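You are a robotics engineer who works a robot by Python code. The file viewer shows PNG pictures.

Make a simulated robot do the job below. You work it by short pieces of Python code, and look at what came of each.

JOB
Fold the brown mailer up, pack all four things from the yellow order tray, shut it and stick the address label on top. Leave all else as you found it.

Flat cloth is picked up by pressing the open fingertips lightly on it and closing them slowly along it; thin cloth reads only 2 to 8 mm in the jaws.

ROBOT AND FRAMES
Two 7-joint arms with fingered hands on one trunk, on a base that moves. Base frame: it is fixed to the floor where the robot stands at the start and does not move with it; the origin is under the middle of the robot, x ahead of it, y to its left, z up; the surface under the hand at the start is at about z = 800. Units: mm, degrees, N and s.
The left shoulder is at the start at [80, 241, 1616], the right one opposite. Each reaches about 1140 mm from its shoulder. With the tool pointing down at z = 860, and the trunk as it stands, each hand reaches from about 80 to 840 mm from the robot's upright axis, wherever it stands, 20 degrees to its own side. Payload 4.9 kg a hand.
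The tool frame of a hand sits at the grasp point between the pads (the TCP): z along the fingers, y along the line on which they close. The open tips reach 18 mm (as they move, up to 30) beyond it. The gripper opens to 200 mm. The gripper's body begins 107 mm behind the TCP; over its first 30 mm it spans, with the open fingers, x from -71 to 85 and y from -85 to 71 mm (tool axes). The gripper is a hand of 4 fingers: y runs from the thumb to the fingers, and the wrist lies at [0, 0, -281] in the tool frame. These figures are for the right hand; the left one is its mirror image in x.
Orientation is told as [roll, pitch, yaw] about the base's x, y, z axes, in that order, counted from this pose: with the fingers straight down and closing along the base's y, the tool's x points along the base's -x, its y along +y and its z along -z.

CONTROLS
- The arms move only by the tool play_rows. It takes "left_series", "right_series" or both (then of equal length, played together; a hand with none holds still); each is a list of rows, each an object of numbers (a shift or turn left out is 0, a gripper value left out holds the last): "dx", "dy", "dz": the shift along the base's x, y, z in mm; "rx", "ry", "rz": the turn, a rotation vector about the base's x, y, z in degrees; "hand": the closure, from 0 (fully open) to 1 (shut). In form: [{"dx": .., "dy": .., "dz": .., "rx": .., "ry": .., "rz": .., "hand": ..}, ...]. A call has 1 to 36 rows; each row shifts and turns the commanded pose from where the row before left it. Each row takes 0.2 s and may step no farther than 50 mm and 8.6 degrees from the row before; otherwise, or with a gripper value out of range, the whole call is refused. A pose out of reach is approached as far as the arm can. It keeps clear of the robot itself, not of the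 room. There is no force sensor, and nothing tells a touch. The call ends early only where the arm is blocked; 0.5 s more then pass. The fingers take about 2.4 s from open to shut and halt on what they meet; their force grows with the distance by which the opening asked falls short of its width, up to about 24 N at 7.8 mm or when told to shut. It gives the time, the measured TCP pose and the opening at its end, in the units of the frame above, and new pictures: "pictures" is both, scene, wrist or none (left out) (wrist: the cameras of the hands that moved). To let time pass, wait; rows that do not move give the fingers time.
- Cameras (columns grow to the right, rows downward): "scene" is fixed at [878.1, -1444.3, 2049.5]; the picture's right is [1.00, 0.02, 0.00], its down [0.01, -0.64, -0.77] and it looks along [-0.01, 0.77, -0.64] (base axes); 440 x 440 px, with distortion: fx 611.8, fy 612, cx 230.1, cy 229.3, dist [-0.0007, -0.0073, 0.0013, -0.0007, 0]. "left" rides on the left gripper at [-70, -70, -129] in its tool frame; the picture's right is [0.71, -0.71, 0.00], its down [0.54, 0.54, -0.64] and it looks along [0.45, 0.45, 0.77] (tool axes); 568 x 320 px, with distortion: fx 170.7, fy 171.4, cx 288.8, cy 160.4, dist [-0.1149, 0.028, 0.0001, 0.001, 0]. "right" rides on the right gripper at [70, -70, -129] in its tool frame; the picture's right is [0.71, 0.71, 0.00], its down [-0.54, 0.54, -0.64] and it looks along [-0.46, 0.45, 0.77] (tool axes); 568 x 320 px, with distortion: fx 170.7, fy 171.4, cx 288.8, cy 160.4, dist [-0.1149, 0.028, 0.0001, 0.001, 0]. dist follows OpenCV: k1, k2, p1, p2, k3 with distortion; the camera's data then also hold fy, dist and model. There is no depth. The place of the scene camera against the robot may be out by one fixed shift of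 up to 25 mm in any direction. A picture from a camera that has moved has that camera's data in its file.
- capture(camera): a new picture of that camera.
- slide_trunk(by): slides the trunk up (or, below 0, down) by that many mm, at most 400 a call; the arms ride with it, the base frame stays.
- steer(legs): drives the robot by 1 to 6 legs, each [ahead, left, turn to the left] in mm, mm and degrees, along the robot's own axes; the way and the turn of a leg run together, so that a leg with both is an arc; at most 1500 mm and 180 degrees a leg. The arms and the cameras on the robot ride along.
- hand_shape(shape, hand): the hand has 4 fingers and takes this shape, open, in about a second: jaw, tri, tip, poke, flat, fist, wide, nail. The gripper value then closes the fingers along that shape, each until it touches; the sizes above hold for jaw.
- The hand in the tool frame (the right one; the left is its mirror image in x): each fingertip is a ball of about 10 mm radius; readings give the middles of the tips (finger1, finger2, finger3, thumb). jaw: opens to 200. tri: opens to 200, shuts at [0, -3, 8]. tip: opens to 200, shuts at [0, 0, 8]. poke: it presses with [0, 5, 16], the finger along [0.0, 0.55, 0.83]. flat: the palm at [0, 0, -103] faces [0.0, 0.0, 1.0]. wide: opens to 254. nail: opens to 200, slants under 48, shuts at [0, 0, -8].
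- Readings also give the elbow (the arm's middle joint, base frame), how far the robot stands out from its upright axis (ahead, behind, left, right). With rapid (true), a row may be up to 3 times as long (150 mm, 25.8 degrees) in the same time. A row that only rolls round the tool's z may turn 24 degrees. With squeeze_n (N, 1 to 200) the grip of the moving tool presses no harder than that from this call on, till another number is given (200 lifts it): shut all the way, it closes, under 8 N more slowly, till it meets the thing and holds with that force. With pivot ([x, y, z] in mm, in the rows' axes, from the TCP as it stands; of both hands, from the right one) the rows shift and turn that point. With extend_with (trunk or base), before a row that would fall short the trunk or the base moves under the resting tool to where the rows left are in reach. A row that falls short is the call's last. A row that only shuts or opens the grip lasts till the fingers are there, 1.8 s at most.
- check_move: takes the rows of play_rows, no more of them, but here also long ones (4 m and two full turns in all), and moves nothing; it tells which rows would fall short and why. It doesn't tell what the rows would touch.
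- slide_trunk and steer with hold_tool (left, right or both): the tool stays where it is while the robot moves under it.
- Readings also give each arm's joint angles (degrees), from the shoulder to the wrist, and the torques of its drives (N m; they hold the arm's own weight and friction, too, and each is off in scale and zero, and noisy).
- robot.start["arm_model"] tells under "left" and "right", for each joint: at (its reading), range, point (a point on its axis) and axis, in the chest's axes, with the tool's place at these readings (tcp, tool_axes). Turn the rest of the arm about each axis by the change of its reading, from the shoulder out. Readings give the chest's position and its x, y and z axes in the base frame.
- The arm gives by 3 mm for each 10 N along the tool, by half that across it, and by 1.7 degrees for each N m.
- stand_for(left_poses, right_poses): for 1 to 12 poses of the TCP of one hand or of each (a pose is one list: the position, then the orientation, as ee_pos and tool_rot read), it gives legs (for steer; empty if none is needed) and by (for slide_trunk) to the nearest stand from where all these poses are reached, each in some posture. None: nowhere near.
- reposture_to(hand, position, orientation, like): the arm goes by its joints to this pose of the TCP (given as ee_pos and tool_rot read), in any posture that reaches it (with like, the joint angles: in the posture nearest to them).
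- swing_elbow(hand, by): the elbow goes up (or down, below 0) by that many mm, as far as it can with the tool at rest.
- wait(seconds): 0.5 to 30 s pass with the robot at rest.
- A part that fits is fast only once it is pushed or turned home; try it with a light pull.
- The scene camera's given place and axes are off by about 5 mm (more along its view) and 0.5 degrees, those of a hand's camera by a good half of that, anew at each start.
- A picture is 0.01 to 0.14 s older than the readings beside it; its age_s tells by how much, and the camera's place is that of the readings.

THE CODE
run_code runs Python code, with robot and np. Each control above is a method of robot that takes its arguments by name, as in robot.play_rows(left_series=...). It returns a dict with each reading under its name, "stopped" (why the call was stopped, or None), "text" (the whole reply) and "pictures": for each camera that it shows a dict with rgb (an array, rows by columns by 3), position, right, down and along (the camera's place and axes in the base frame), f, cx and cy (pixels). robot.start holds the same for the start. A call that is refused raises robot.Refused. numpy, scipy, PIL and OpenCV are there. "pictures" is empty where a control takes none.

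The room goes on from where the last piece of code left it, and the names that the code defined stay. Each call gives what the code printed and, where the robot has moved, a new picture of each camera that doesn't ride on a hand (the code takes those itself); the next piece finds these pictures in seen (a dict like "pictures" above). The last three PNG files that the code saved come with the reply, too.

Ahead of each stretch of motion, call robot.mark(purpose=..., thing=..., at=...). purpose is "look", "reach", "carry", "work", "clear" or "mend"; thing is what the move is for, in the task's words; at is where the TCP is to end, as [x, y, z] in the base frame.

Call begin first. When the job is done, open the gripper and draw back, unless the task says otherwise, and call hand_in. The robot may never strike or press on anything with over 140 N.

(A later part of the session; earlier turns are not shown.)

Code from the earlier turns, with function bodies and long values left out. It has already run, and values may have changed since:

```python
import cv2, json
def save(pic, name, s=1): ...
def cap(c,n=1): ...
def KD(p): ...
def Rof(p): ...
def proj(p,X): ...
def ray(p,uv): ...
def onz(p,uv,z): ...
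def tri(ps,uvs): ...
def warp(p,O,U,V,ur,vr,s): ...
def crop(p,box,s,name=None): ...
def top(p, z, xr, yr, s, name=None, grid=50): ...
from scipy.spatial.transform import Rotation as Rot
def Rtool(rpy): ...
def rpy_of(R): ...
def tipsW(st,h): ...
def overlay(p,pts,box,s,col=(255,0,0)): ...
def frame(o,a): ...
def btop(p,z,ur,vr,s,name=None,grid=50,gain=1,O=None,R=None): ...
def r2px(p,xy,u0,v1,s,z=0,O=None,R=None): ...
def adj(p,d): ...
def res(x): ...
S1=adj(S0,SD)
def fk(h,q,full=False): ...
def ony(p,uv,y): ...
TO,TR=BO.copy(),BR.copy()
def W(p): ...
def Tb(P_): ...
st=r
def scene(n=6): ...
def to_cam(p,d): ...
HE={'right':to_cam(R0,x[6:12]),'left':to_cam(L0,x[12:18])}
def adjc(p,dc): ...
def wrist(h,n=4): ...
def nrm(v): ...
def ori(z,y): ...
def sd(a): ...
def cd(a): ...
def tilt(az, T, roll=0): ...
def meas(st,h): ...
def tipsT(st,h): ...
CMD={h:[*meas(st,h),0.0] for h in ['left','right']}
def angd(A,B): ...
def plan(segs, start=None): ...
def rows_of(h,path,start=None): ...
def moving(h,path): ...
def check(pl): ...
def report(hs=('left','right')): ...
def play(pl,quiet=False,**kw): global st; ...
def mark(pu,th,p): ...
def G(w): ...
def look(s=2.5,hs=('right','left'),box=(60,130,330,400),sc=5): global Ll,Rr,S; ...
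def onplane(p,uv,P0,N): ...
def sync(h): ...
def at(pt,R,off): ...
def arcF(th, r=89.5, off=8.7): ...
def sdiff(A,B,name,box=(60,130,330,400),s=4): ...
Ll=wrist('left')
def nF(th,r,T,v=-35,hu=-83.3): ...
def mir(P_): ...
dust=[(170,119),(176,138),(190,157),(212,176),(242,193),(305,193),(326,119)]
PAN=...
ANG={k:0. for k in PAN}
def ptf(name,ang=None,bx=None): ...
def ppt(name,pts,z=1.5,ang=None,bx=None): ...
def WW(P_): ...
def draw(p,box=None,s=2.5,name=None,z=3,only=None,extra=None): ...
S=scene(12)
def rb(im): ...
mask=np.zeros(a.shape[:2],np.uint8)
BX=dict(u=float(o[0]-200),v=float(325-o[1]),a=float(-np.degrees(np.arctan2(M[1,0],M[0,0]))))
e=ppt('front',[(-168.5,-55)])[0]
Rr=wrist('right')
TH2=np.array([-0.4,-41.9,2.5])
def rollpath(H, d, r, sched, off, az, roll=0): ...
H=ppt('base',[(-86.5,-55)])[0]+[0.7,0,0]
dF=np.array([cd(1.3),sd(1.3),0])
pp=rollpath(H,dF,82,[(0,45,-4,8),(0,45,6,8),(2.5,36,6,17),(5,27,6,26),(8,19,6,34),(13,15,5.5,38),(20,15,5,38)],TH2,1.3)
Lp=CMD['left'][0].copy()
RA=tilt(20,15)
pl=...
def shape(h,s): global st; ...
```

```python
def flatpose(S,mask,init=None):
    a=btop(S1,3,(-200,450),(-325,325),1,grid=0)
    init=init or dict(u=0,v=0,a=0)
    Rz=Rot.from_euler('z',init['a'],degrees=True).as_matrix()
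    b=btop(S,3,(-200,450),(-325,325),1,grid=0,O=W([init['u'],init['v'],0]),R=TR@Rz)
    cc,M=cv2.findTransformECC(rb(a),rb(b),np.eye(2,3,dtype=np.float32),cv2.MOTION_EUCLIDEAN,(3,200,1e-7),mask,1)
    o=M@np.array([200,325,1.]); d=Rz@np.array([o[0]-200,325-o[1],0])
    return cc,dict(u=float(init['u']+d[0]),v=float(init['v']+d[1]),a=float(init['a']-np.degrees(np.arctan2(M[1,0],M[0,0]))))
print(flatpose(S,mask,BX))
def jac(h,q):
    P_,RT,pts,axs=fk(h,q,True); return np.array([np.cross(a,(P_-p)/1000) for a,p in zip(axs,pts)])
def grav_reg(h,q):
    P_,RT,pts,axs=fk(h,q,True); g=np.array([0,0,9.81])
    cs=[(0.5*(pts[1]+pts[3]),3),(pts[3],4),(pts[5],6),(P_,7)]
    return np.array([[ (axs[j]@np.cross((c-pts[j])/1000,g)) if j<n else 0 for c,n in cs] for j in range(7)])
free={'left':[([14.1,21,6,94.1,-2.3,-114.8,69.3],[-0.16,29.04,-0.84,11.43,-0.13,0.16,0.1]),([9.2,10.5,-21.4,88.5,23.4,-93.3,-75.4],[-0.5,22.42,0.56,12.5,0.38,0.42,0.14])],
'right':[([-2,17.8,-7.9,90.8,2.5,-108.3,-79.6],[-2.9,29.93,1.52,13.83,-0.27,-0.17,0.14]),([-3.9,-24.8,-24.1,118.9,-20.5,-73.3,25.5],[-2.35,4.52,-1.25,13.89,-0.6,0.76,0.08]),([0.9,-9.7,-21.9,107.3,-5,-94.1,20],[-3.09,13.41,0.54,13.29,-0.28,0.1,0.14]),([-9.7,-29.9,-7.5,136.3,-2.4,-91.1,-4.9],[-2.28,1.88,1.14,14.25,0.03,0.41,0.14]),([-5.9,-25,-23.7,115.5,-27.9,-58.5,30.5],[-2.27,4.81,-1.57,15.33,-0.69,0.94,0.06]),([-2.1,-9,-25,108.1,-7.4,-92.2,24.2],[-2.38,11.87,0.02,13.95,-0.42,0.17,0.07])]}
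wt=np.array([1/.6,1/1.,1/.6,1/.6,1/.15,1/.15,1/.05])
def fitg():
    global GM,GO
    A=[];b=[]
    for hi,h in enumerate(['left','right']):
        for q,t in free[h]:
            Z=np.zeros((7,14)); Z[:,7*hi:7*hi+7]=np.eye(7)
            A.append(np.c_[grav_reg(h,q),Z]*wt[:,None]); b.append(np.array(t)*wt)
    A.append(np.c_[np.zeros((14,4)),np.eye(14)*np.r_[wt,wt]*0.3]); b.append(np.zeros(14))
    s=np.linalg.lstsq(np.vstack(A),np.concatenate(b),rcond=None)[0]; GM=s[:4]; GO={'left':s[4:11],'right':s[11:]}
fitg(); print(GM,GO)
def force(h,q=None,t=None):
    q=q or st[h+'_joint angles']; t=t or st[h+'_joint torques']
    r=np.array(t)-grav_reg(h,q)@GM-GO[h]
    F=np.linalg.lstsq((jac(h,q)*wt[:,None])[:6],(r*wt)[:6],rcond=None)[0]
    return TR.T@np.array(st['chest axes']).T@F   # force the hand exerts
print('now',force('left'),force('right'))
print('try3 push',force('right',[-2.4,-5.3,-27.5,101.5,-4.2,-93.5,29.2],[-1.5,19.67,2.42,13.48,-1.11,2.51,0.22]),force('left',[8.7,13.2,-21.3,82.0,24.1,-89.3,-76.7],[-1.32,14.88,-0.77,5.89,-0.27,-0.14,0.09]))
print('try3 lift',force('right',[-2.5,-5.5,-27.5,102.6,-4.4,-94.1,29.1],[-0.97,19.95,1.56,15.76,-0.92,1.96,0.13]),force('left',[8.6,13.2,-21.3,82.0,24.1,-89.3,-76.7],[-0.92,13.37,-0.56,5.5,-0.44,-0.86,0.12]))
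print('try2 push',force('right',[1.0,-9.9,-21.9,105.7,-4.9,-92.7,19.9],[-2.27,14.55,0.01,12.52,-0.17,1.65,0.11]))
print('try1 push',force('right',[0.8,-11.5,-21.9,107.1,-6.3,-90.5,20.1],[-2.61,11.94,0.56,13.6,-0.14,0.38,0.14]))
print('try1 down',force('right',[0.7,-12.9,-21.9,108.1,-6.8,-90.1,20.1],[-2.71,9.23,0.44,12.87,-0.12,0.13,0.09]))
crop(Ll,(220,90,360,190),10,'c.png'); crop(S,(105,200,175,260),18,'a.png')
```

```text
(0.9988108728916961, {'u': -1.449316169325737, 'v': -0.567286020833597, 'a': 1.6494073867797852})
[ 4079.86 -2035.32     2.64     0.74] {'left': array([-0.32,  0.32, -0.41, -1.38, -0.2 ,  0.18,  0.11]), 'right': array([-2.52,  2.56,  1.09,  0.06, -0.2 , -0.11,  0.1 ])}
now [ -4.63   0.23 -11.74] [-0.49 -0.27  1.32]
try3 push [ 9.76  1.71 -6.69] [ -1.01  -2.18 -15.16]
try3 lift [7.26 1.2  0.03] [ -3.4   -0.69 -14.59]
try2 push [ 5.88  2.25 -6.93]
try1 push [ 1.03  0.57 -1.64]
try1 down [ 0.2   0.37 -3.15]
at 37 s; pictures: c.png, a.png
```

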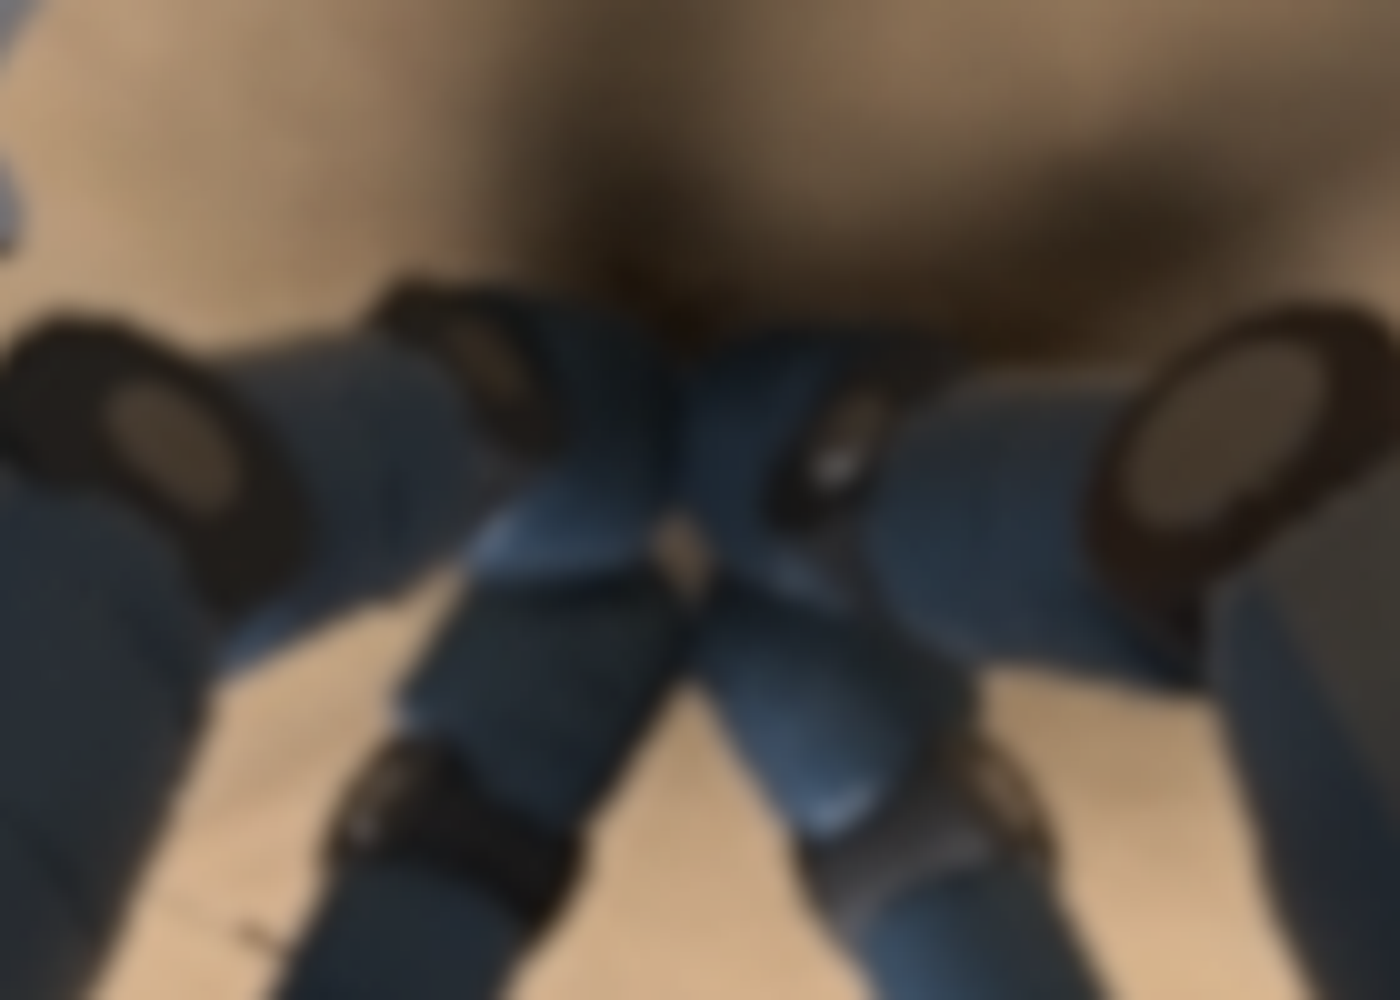

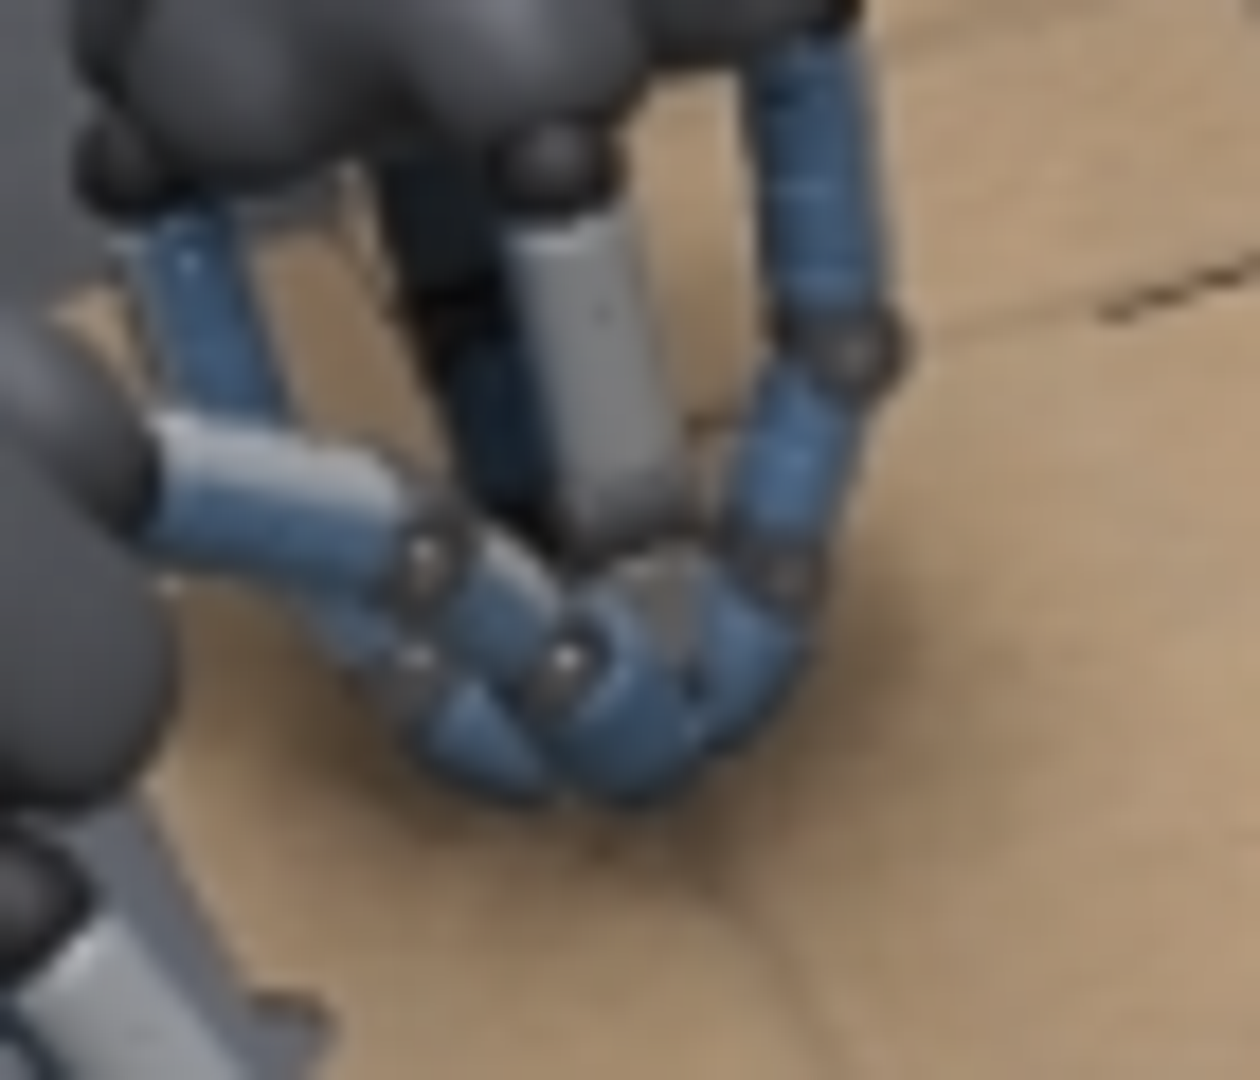

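```python
BX=flatpose(S,mask,BX)[1]
def report(hs=('left','right')):
    for h in hs:
        p,R=meas(st,h)
        print(h,'pos',p,'err',p-CMD[h][0],'rot',np.degrees(Rot.from_matrix(R@CMD[h][1].T).as_rotvec()),'w',st[h+'_gripper_width'],'F',force(h),'\n   q',st[h+'_joint angles'],'tips',st[h+'_fingertips'])
RL=tilt(-135,0)
Lp=np.array([50,52,18.5])
pl=plan([dict(left=([-80,46,52],None),v=20),dict(left=([35,52,52],RL,G(180)),v=30),dict(left=(Lp+[0,0,8],None),v=15),dict(left=(Lp,None),v=4)])
check(pl)
mark('mend','brown mailer',Lp)
play(pl); print(tipsT(st,'left'))
mark('work','brown mailer',Lp+[-127,0,0])
play(plan([dict(left=(Lp+[-25,0,0],None),v=8)]))
S=scene(6); draw(S,(20,130,330,350),4.5,'a.png')
```

```text
left 17 rows: every row is in reach
left fingertips at the last pose, as now bent (base frame): [[712.0, 69.0, 809.0], [719.0, 51.0, 808.0], [736.0, 59.0, 808.0], [728.0, 75.0, 810.0]]
left pos [50.2  50.58 20.5 ] err [ 0.2  -1.42  2.  ] rot [-0.    0.42  0.05] w 179.1 F [ 1.12 -0.23 -8.77] 
   q [6.4, 19.5, -32.1, 77.1, 10.4, -94.0, -109.8] tips [[-99.4, -0.5, 8.0], [0.3, 100.0, 8.6], [105.8, 0.2, 8.0], [0.3, -101.4, 8.0]]
right pos [-235.54 -152.47  123.7 ] err [-0.54 -2.47 -1.3 ] rot [ 0.26 -0.44 -0.15] w 199.0 F [-0.02  0.53 -1.04] 
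   q [-9.7, -29.9, -7.5, 136.3, -2.5, -91.0, -4.8] tips [[110.1, -0.1, 8.3], [-0.5, 109.0, 8.1], [-109.8, -0.1, 8.6], [-0.4, -109.5, 7.6]]
[[-19.85 121.16  13.02]
 [-20.3  -20.41  12.42]
 [124.88 -24.31  11.95]
 [121.99 122.13  11.97]]
left pos [27.74 50.43 20.  ] err [ 2.74 -1.57  1.5 ] rot [-0.07  0.21  0.05] w 175.8 F [-0.98 -0.54 -7.4 ] 
   q [7.5, 16.1, -32.4, 81.5, 8.7, -95.3, -110.0] tips [[-99.4, -0.5, 8.0], [0.1, 100.4, 8.1], [100.0, -1.0, 8.5], [0.7, -99.7, 8.4]]
right pos [-235.86 -152.21  123.9 ] err [-0.86 -2.21 -1.1 ] rot [ 0.26 -0.44 -0.15] w 199.0 F [-0.68 -0.07 -0.03] 
   q [-9.7, -29.9, -7.5, 136.3, -2.5, -91.0, -4.8] tips [[110.1, -0.1, 8.3], [-0.5, 109.0, 8.1], [-109.8, -0.1, 8.6], [-0.4, -109.5, 7.6]]
at 42 s; pictures: scene, a.png
```

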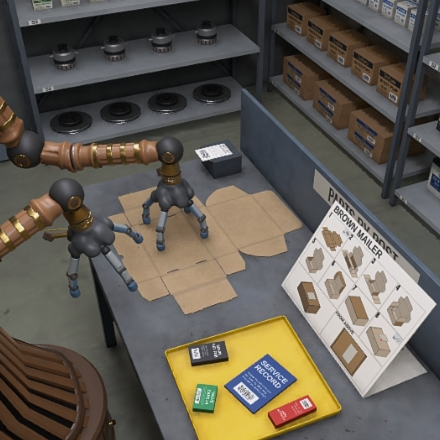

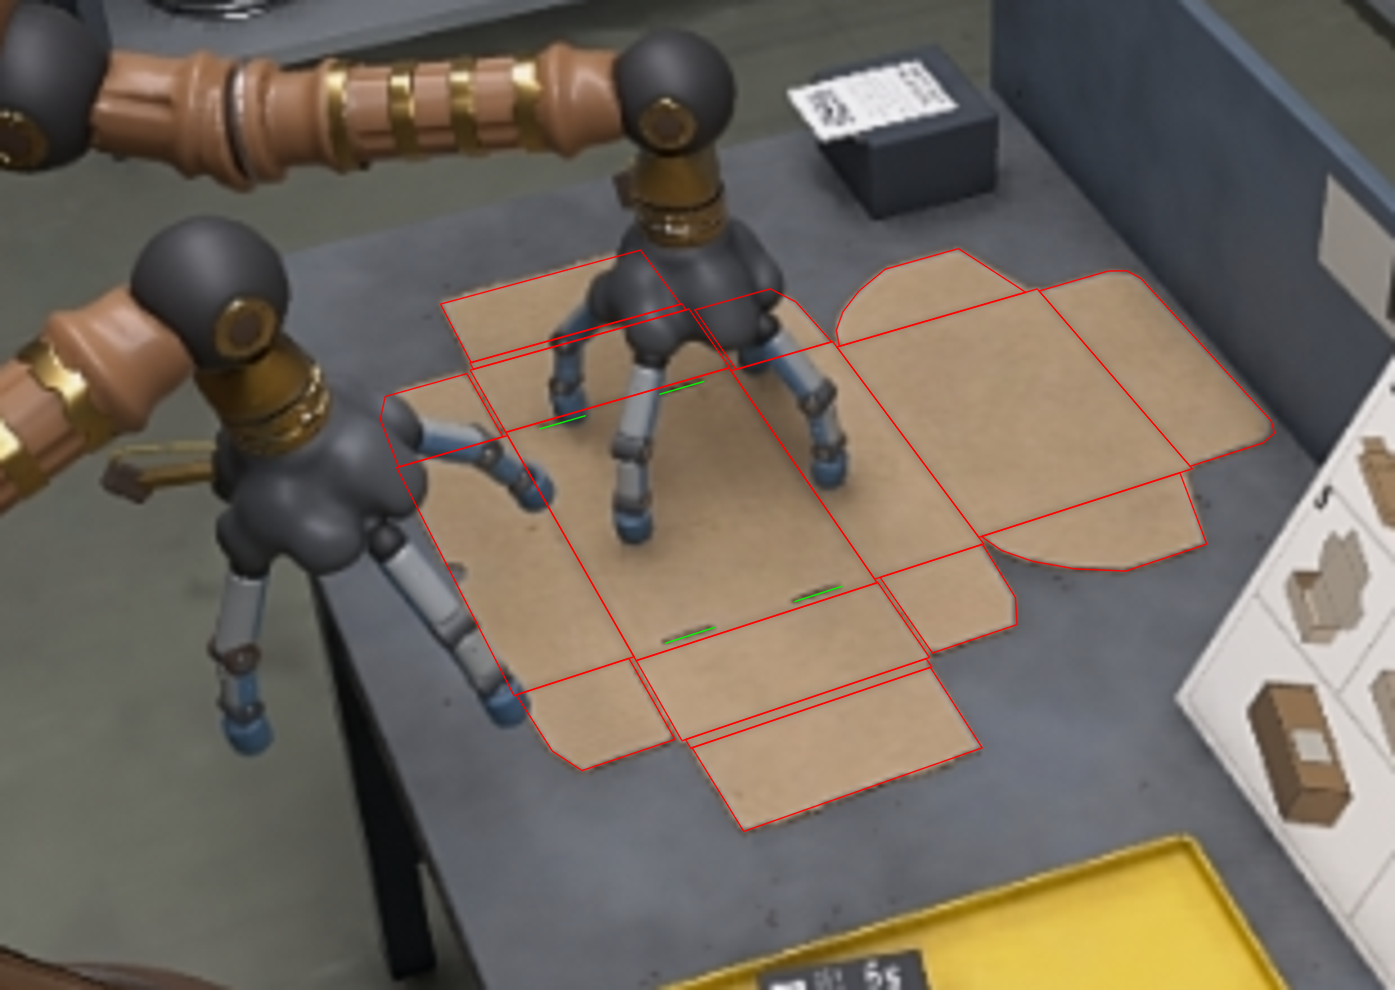

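```python
def TT(w): return np.array([0,-(w/2+10),8.])
RL=tilt(-90,15); RR=tilt(90,15); T120=TT(120)
pl=plan([dict(left=([30,75,50],tilt(-125,3),G(160)),right=([-170,-165,115],tilt(35,15),G(180)),v=30),
         dict(left=(at([88,262,30],RL,T120),RL,G(120)),right=(at([100,-258,32],RR,T120),RR,G(120)),v=35),
         dict(left=(at([91,262,11],RL,T120),RL),right=(at([105,-258,11],RR,T120),RR),v=7)])
check(pl)
mark('mend','brown mailer',at([105,-258,11],RR,T120))
play(pl); print(tipsT(st,'left')[3],tipsT(st,'right')[3])
S=scene(4); draw(S,(20,130,330,350),4.5,'a.png')
```

```text
left 15 rows: every row is in reach
left fingertips at the last pose, as now bent (base frame): [[611.0, 169.0, 827.0], [742.0, 122.0, 853.0], [793.0, 253.0, 827.0], [662.0, 298.0, 801.0]]
right 15 rows: every row is in reach
right fingertips at the last pose, as now bent (base frame): [[774.0, -179.0, 829.0], [832.0, -38.0, 858.0], [975.0, -89.0, 829.0], [918.0, -230.0, 800.0]]
left pos [ 91.58 195.62  35.9 ] err [ 0.58 -0.84 -0.94] rot [ 0.3  -0.   -0.05] w 118.9 F [ 0.05 -1.07 -4.25] 
   q [16.0, 19.7, -16.3, 75.6, 20.1, -94.2, -88.9] tips [[-69.1, 0.0, 7.7], [0.3, 70.5, 8.2], [68.9, 0.0, 7.5], [-0.4, -68.8, 8.3]]
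right pos [ 105.18 -192.95   37.6 ] err [ 0.18 -0.5   0.76] rot [0.2  0.   0.05] w 120.1 F [ 0.1   0.01 -0.94] 
   q [-4.7, 21.5, 7.5, 72.5, 12.5, -94.2, -91.8] tips [[71.0, -0.3, 7.5], [0.3, 70.2, 8.5], [-70.0, 0.8, 8.3], [0.0, -69.1, 7.1]]
[ 91.24 260.06  10.41] [ 105.24 -257.77   12.63]
at 46 s; pictures: scene, a.png
```

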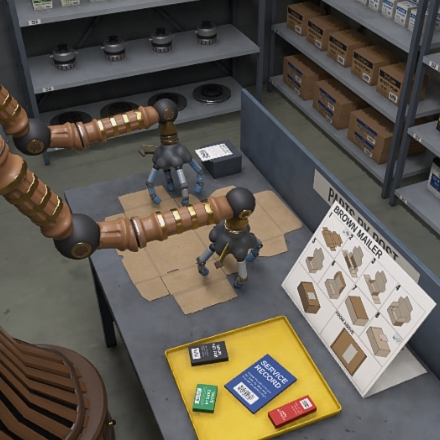

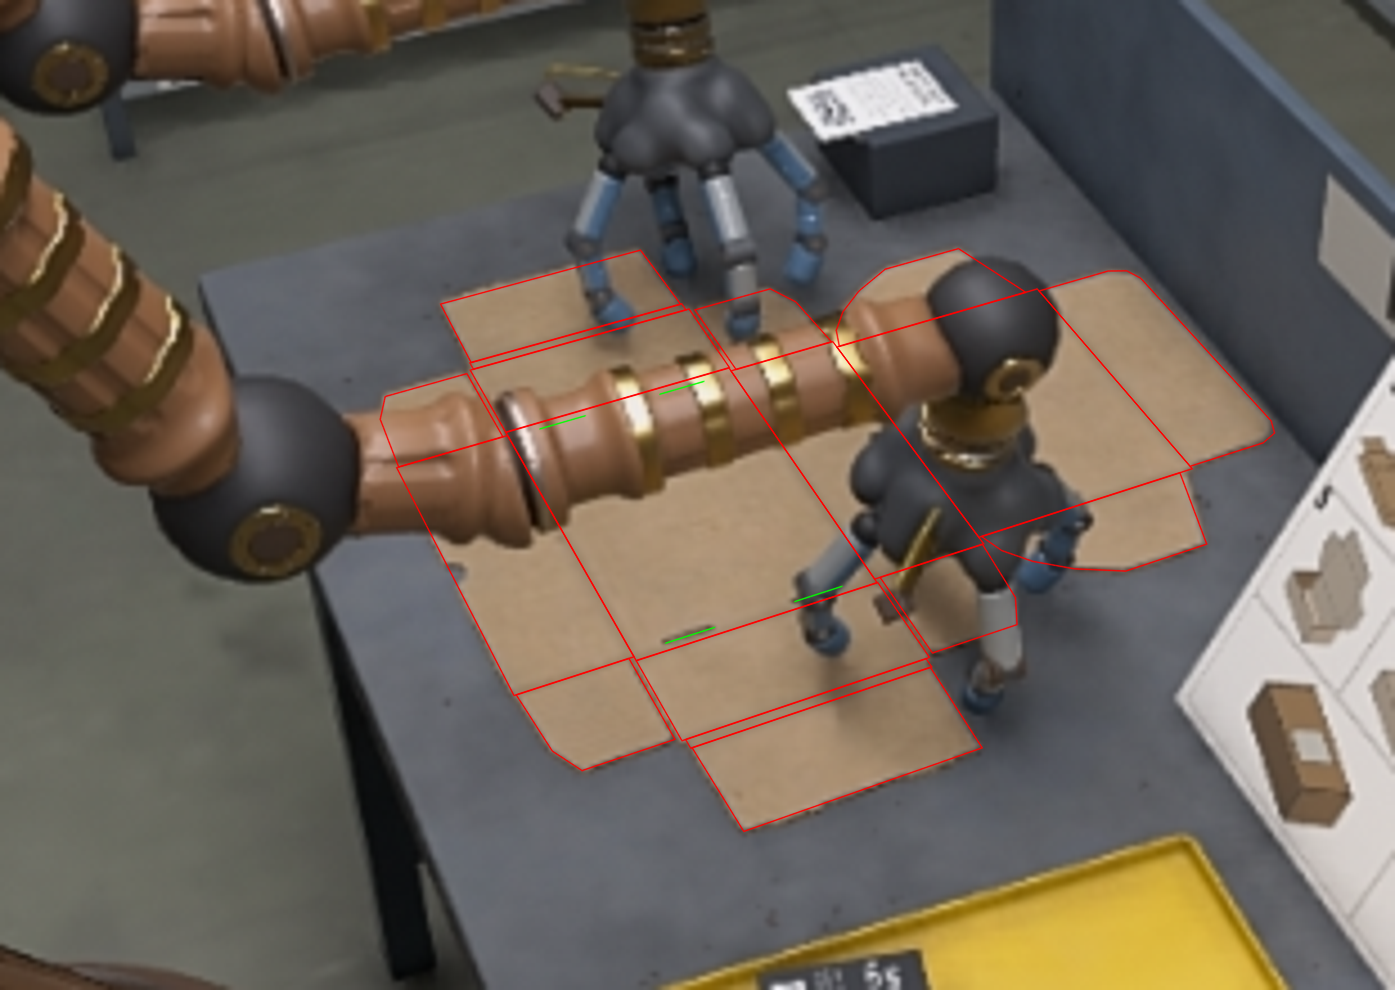

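```python
mark('work','brown mailer',at([-41,-258,10],RR,T120))
play(plan([dict(left=(at([80,262,11.3],RL,T120),RL),right=(at([92,-258,10],RR,T120),RR),v=7),dict(left=(at([-41,260,11.3],RL,T120),RL),right=(at([-41,-260,10],RR,T120),RR),v=14)]))
print(tipsT(st,'left')[3],tipsT(st,'right')[3])
BX=dict(u=-130,v=0,a=0)
S=scene(6); draw(S,(0,130,310,350),4.5,'a.png'); Rr=wrist('right'); Ll=wrist('left'); draw(Rr,name='b.png'); draw(Ll,name='c.png')
```

```text
left pos [-40.44 193.24  36.6 ] err [ 0.56 -1.21 -0.54] rot [ 0.3  -0.3  -0.15] w 119.2 F [-1.32 -0.36 -2.59] 
   q [19.8, 1.9, -15.0, 97.9, 15.4, -100.3, -92.1] tips [[-69.1, 0.0, 7.7], [0.3, 70.5, 8.2], [68.9, 0.0, 7.5], [-0.4, -68.8, 8.3]]
right pos [ -41.01 -195.83   37.5 ] err [-0.01 -1.38  1.66] rot [ 0.   -0.2   0.15] w 120.2 F [-1.33  0.93 -3.73] 
   q [-5.7, 2.0, 6.7, 97.8, 15.0, -99.4, -89.0] tips [[71.0, -0.3, 7.5], [0.3, 70.2, 8.5], [-70.0, 0.8, 8.3], [0.0, -69.1, 7.1]]
[-40.54 257.68  11.11] [ -40.76 -260.74   12.76]
at 49 s; pictures: scene, a.png, b.png, c.png
```

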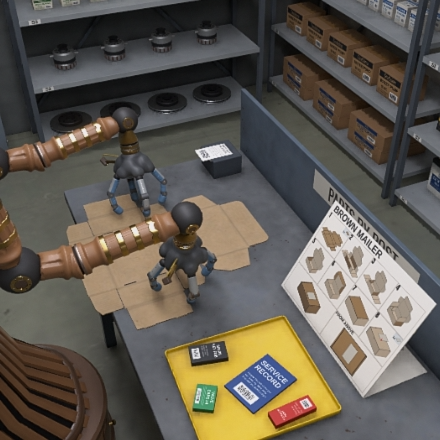

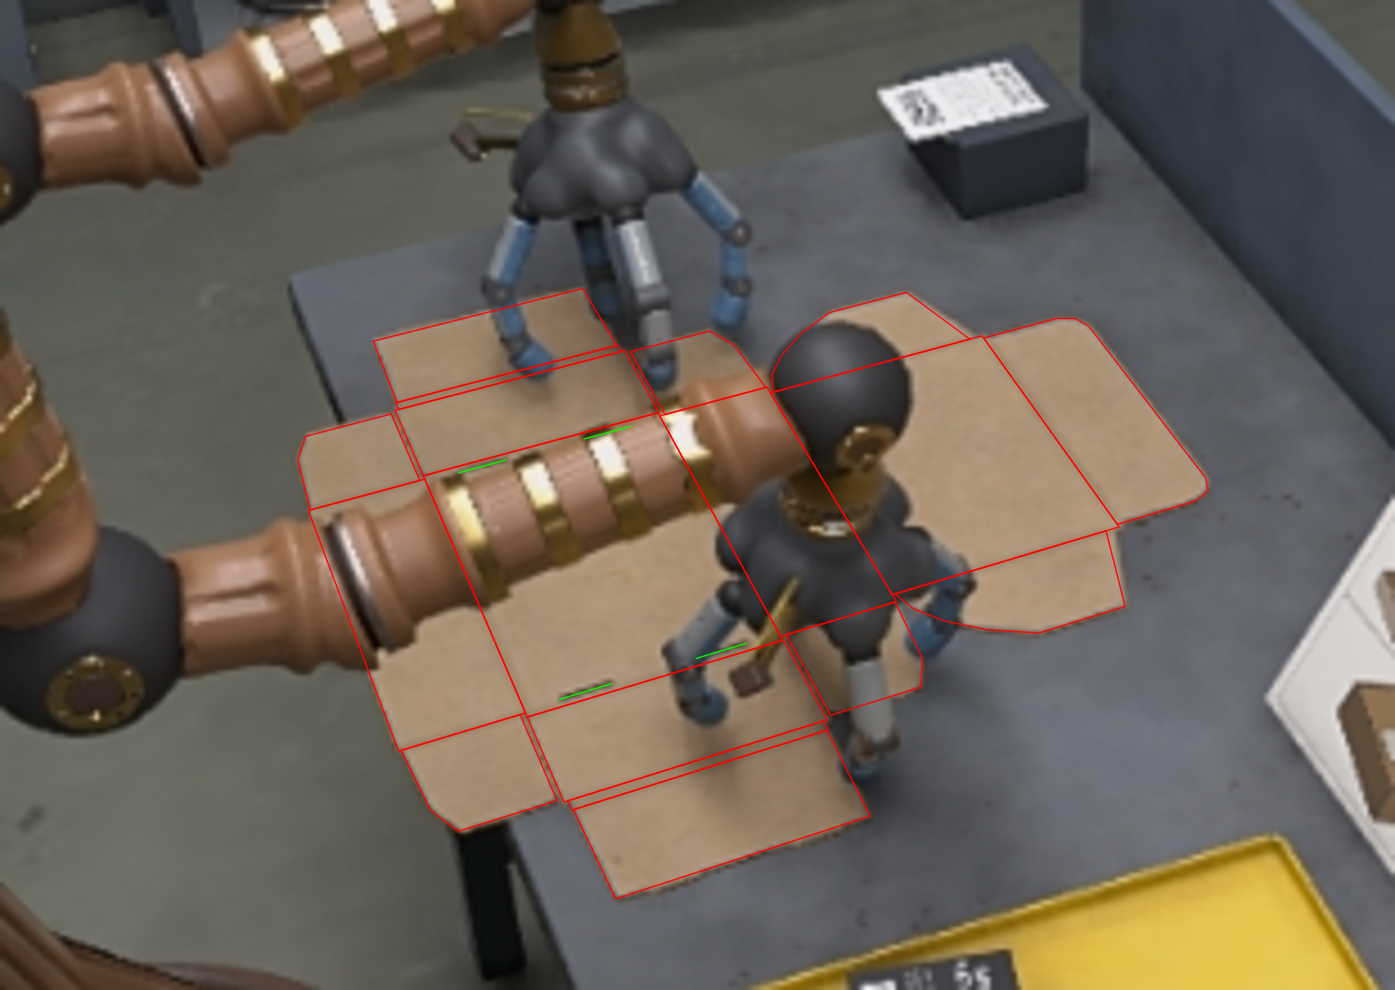

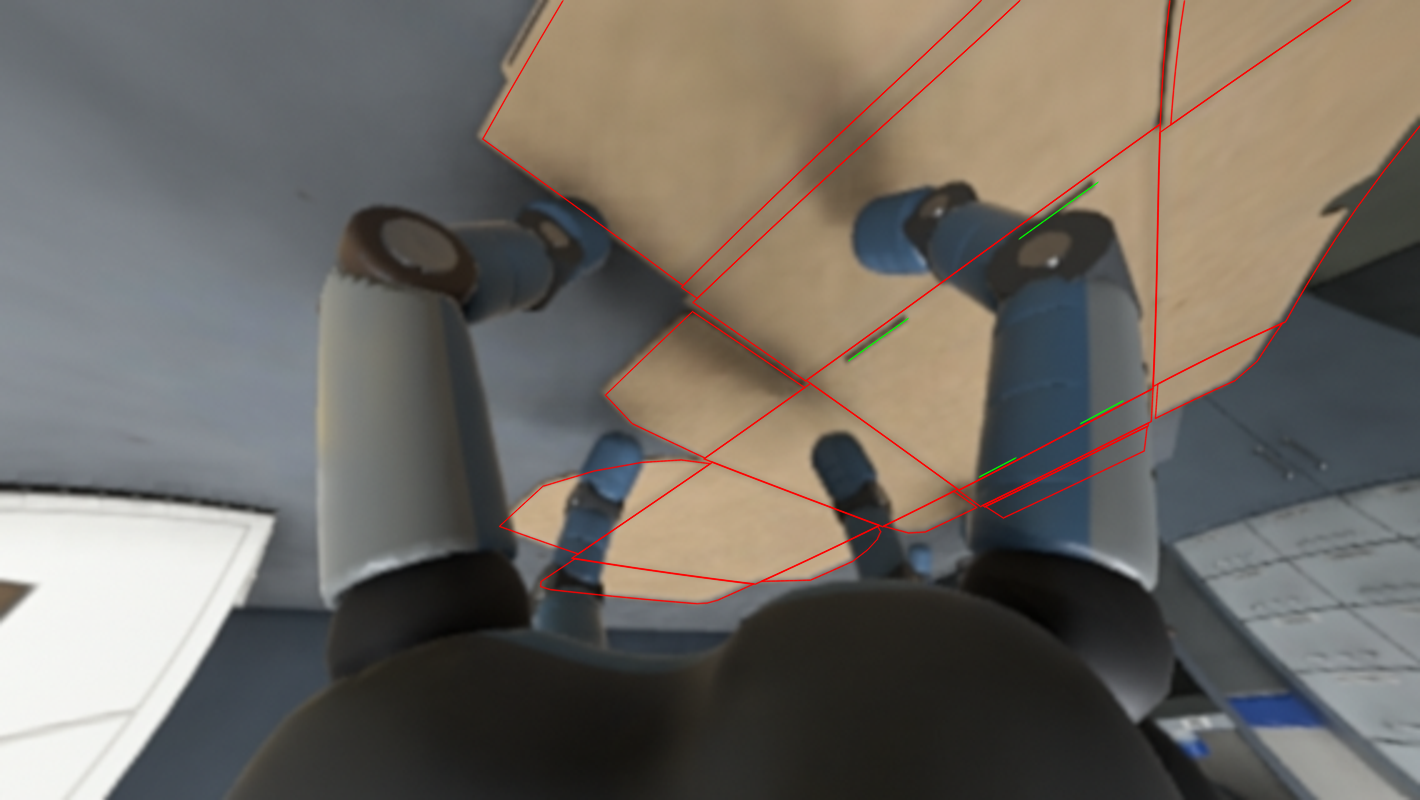

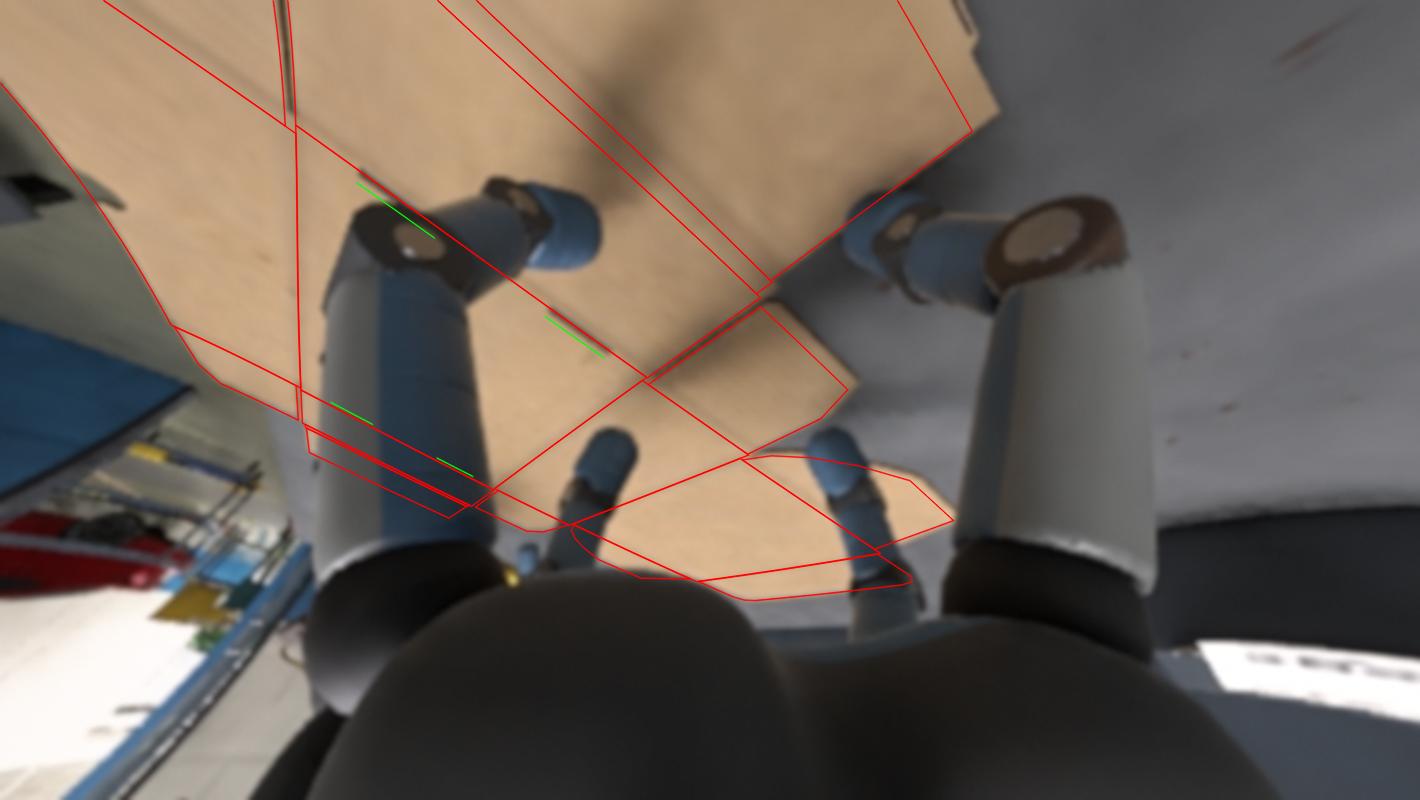

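```python
O_=W([-130,0,0])
btop(Rr,2.5,(-180,200),(-320,-80),3.6,'a.png',grid=20,O=O_,gain=1.3)
btop(Ll,2.5,(-180,200),(80,320),3.6,'b.png',grid=20,O=O_,gain=1.3)
btop(S,2.5,(-200,450),(-325,325),2,'c.png',O=O_,gain=1.3)
Rk,Lk,Sk=Rr,Ll,S
```

```text
at 49 s; pictures: a.png, b.png, c.png
```

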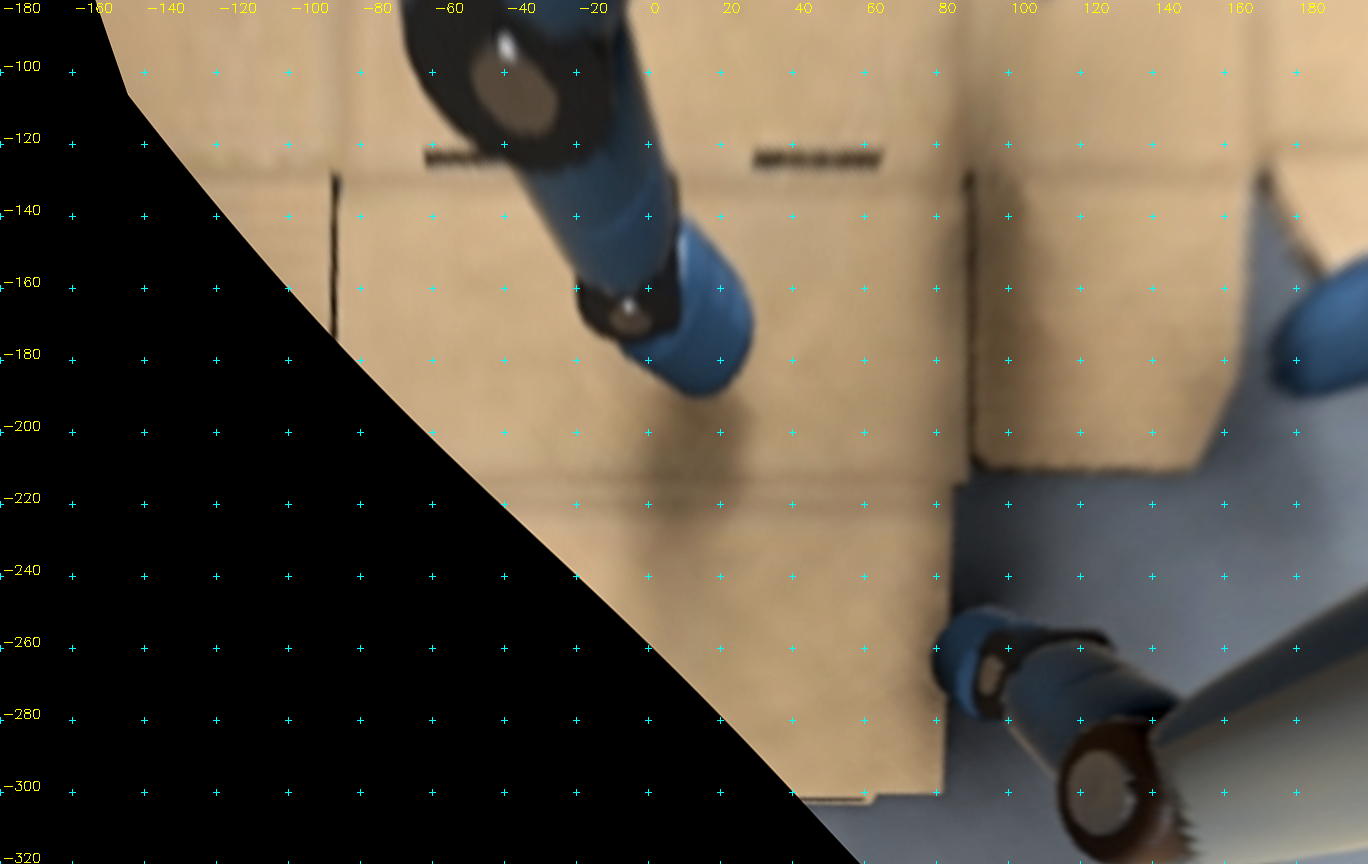

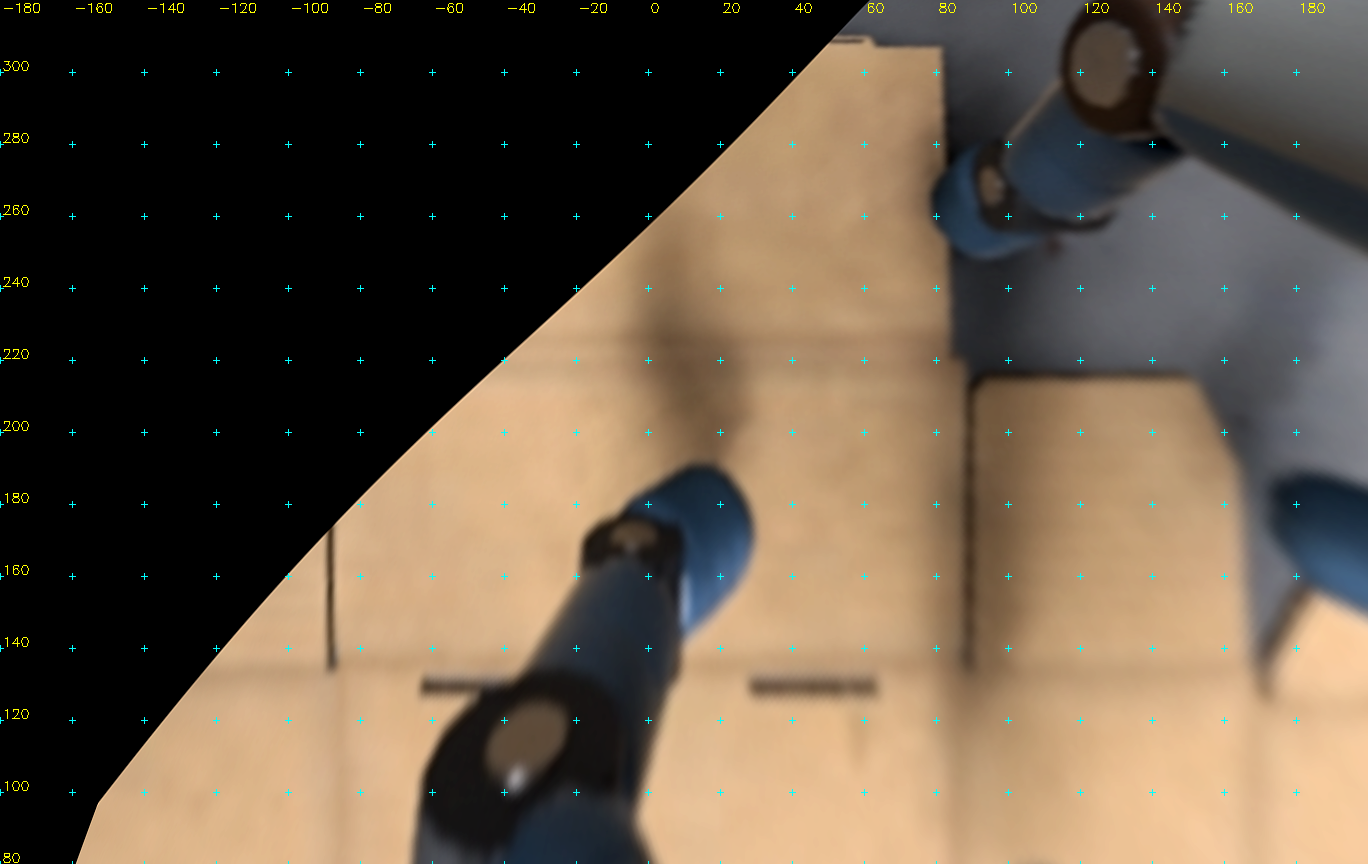

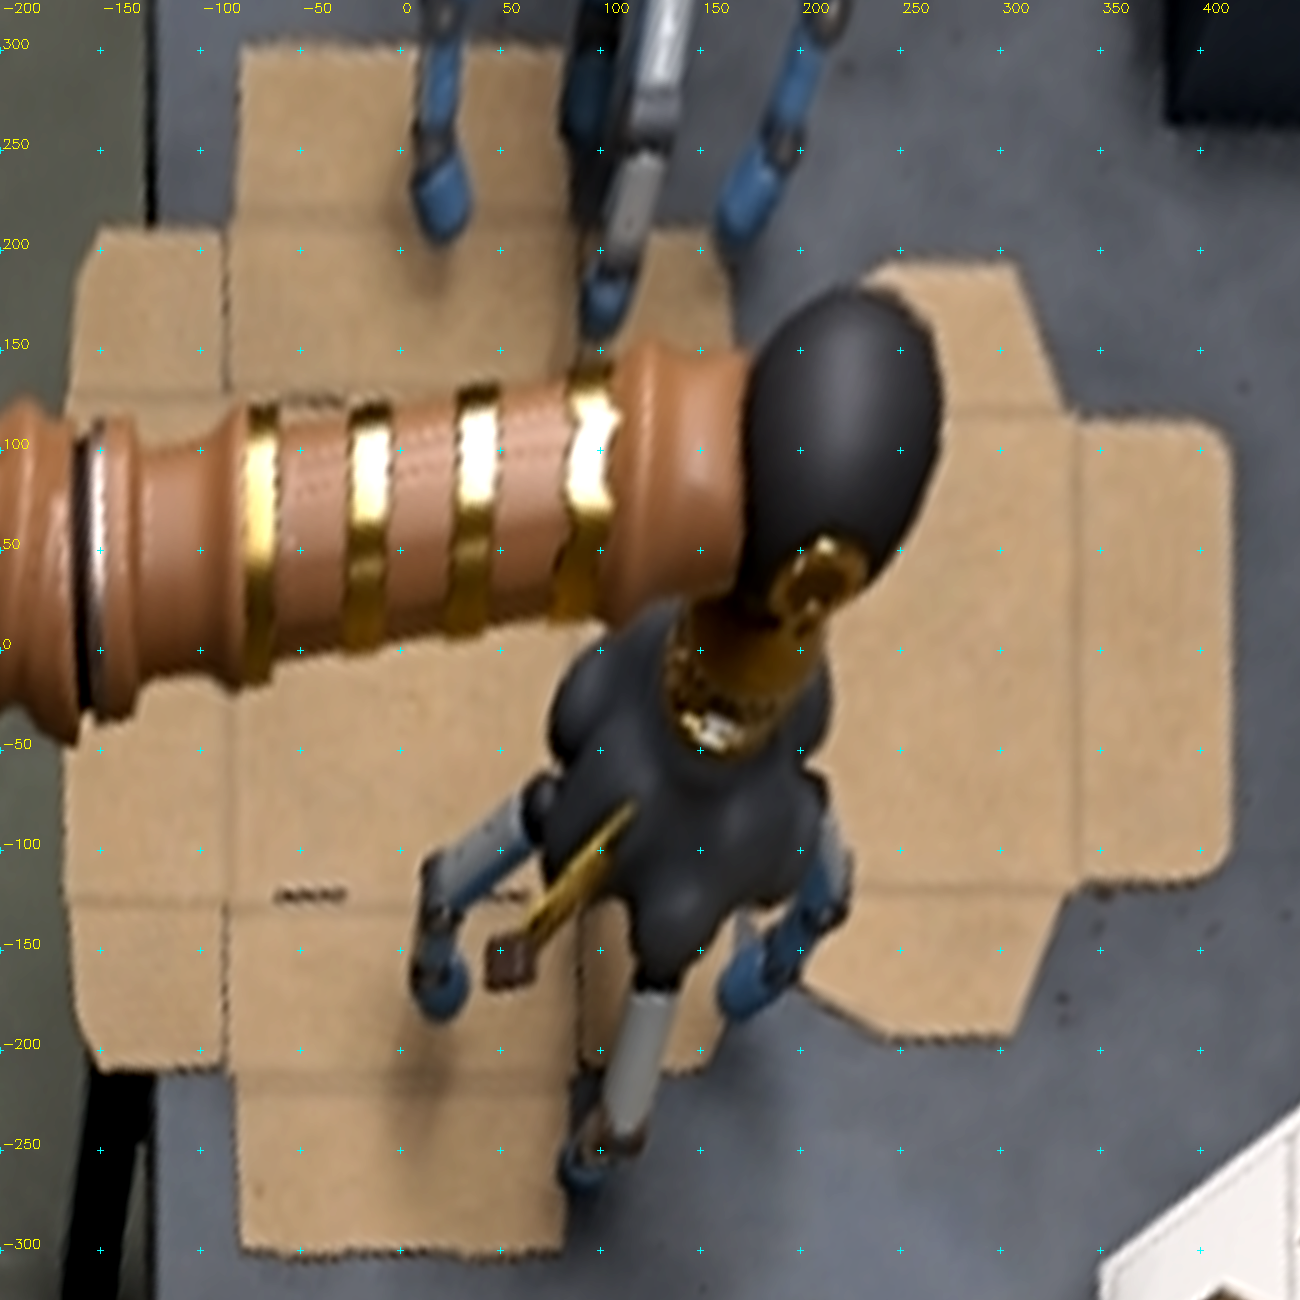

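```python
HE['left']=HE['left']+to_cam(Lk,np.r_[TR@[0,-3.3,-0.8],0,0,0])
for s_,sg,m in (('L',1,lambda x:x),('R',-1,mir)):
    ef=[(-90,128),(-90,210),(-152,210),(-163,186),(-167,128)]
    PAN['eF'+s_]=('front',(0,128*sg),(sg,0),m(ef)); PAN['eB'+s_]=('back',(0,128*sg),(sg,0),m([(-a,b) for a,b in ef]))
    PAN['o'+s_]=('base',(0,131*sg),(sg,0),m([(-87,131),(-87,212.5),(87,212.5),(87,131)]))
    PAN['s'+s_]=('o'+s_,(0,212.5*sg),(sg,0),m([(-84,212.5),(-84,221),(84,221),(84,212.5)]))
    PAN['i'+s_]=('s'+s_,(0,221*sg),(sg,0),m([(-83.5,221),(-81,301),(81,301),(83.5,221)]))
    PAN['d'+s_]=('lid',(0,120*sg),(sg,0),m([(a,b+1) for a,b in dust]))
PAN['front']=('base',(-86.5,0),(0,1),[(-86.5,-128),(-168.5,-128),(-168.5,128),(-86.5,128)])
PAN['back']=('base',(86,0),(0,-1),[(86,-128),(168,-128),(168,128),(86,128)])
BX=dict(u=-129.3,v=0.5,a=0)
Rw=Rtool(st['right_tool_rot']); Pw=np.array(st['right_ee_pos'])
pp=np.array([[412,243],[553,235]])/2.5-0.3
print((onplane(Rk,pp,Pw+Rw[:,0]*10,Rw[:,0])-Pw)@Rw)
FT=np.array([10,41,70,110.]); FP=np.array([[60,-45],[76,-47],[86,-50],[94,-53.]]); FD=np.array([[31,-8],[55,-12],[79,-15],[105,-16.]])
def fchain(r):
    return np.array([[55,-120],[np.interp(r,FT,FP[:,0]),np.interp(r,FT,FP[:,1])],[np.interp(r,FT,FD[:,0]),np.interp(r,FT,FD[:,1])],[r,8]])
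SHAPE={'left':'jaw','right':'jaw'}
def spheres(h,p,R,g):
    r=max(10+100*(1-g),13); out=[]; nm=[]; m=1 if h=='right' else -1
    for name,d in (('f1',(m,0)),('f2',(0,1)),('f3',(-m,0)),('th',(0,-1))):
        C=fchain(r)
        if SHAPE[h] in('tip','nail') and name in('f1','f3'): C=np.array([[55,-120],[105,-65],[132,-33],[146,-13.]])
        for i,n in ((0,8),(1,5),(2,3)):
            for f in np.linspace(0,1,n+1)[1:]:
                c=C[i]*(1-f)+C[i+1]*f; out.append([d[0]*c[0],d[1]*c[0],c[1],10.5]); nm.append(name+('tip' if (i==2 and f==1) else str(i)))
    for a in range(0,360,45): out.append([42*cd(a),42*sd(a),-135,29]); nm.append('body')
    for z,rr in ((-160,52),(-200,36),(-235,36),(-281,45)): out.append([0,0,z,rr]); nm.append('wrist')
    for f in (1,0.75,0.5): out.append([m*72*f,-72*f,-133-(1-f)*50,15]); nm.append('cam')
    out=np.array(out,float); return out[:,:3]@R.T+p,out[:,3],nm
def dpanel(name,C,ang=None,bx=None):
    R,t=ptf(name,ang,bx); Q=(C-t)@R; V=np.array(PAN[name][3],float); A=V; B=np.roll(V,-1,0)
    ab=B-A; ap=Q[:,None,:2]-A[None]; tt=np.clip((ap*ab).sum(2)/(ab*ab).sum(1),0,1); d=np.linalg.norm(ap-tt[...,None]*ab,axis=2).min(1)
    cr=ab[None,:,0]*ap[...,1]-ab[None,:,1]*ap[...,0]; ins=(cr>=0).all(1)|(cr<=0).all(1); d[ins]=0
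    return np.hypot(d,np.maximum(np.abs(Q[:,2]-1.5)-1.4,0))
BOXES={'table':([-254,-1200,-30],[420,410,0]),'board':([420,-1200,0],[440,410,300]),'disp':([253,263,0],[355,370,72]),'label':([228,280,68],[335,352,74])}
def dbox(b,C): return np.linalg.norm(np.maximum(np.maximum(np.array(b[0])-C,C-np.array(b[1])),0),axis=1)
def clear(poses,ang=None,bx=None,thr=6,skip=()):
    sp={h:spheres(h,*poses[h]) for h in poses}; out=[]
    for h,(C,r,nm) in sp.items():
        for k in list(PAN)+list(BOXES):
            if k in skip: continue
            d=(dpanel(k,C,ang,bx) if k in PAN else dbox(BOXES[k],C))-r; i=d.argmin()
            if d[i]<thr: out.append('%s:%s-%s %.0f'%(h[0],nm[i],k,d[i]))
    if len(sp)==2:
        (C,r,n1),(D,s,n2)=sp['left'],sp['right']; d=np.linalg.norm(C[:,None]-D[None],axis=2)-r[:,None]-s[None]; i,j=np.unravel_index(d.argmin(),d.shape)
        if d[i,j]<thr+20: out.append('LR %s-%s %.0f'%(n1[i],n2[j],d[i,j]))
    return out
def clearpl(pl,ang=None,bx=None,thr=6,skip=(),step=1):
    for i in range(0,len(pl['left']),step):
        c=clear({h:pl[h][i] for h in pl},ang,bx,thr,skip)
        if c: print(i,c)
def B(p,bx=None):
    bx=bx or BX; return Rot.from_euler('z',bx['a'],degrees=True).as_matrix()@np.asarray(p,float)+[bx['u'],bx['v'],0]
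RL=tilt(-90,15,45); LO=np.array([-11,-11,8.]) 
def pairL(r): return np.array([r/2,-r/2,8.])
print(RL@np.array([20,0,0]),RL@np.array([0,-20,0]),RL@np.array([-20,0,0]))
def NP(r): return np.array([r/2,r/2,8.])
def fposeR(th,T,rad=64,v=-55,w=80):
    R=tilt(BX['a'],T,-135); c=B([-86.5-rad*cd(th)-12*sd(th),v,1.5+rad*sd(th)-12*cd(th)]); return (at(c,R,NP(10+w/2)),R,G(w))
Lhold=(at(B([28,78,10.5]),RL,np.array([10,-10,8.])),RL,G(20))
for th,T in [(-4,35),(0,35),(20,35),(45,35),(70,30),(90,25),(105,22),(120,22)]:
    A_=dict(ANG,front=max(th,0)); print(th,clear({'left':Lhold,'right':fposeR(th,T)},A_))
```

```text
[[ 10.   -93.24 -53.63]
 [ 10.   -76.48 -16.05]]
[ 14.14 -13.66   3.66] [14.14 13.66 -3.66] [-14.14  13.66  -3.66]
-4 ['l:f1tip-base -7', 'l:f1tip-table -4', 'r:f21-front -8']
0 ['l:f1tip-base -7', 'l:f1tip-table -4', 'r:f11-front -9']
20 ['l:f1tip-base -7', 'l:f1tip-table -4', 'r:f21-front -3']
45 ['l:f1tip-base -7', 'l:f1tip-table -4', 'r:f2tip-front 0']
70 ['l:f1tip-base -7', 'l:f1tip-table -4', 'r:f1tip-front 0']
90 ['l:f1tip-base -7', 'l:f1tip-table -4', 'r:f1tip-front 0']
105 ['l:f1tip-base -7', 'l:f1tip-table -4', 'r:f2tip-front 0']
120 ['l:f1tip-base -7', 'l:f20-front 2', 'l:f10-eFL 5', 'l:f1tip-table -4', 'r:f1tip-front 0']
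at 49 s; pictures: none, as the robot has not moved
```

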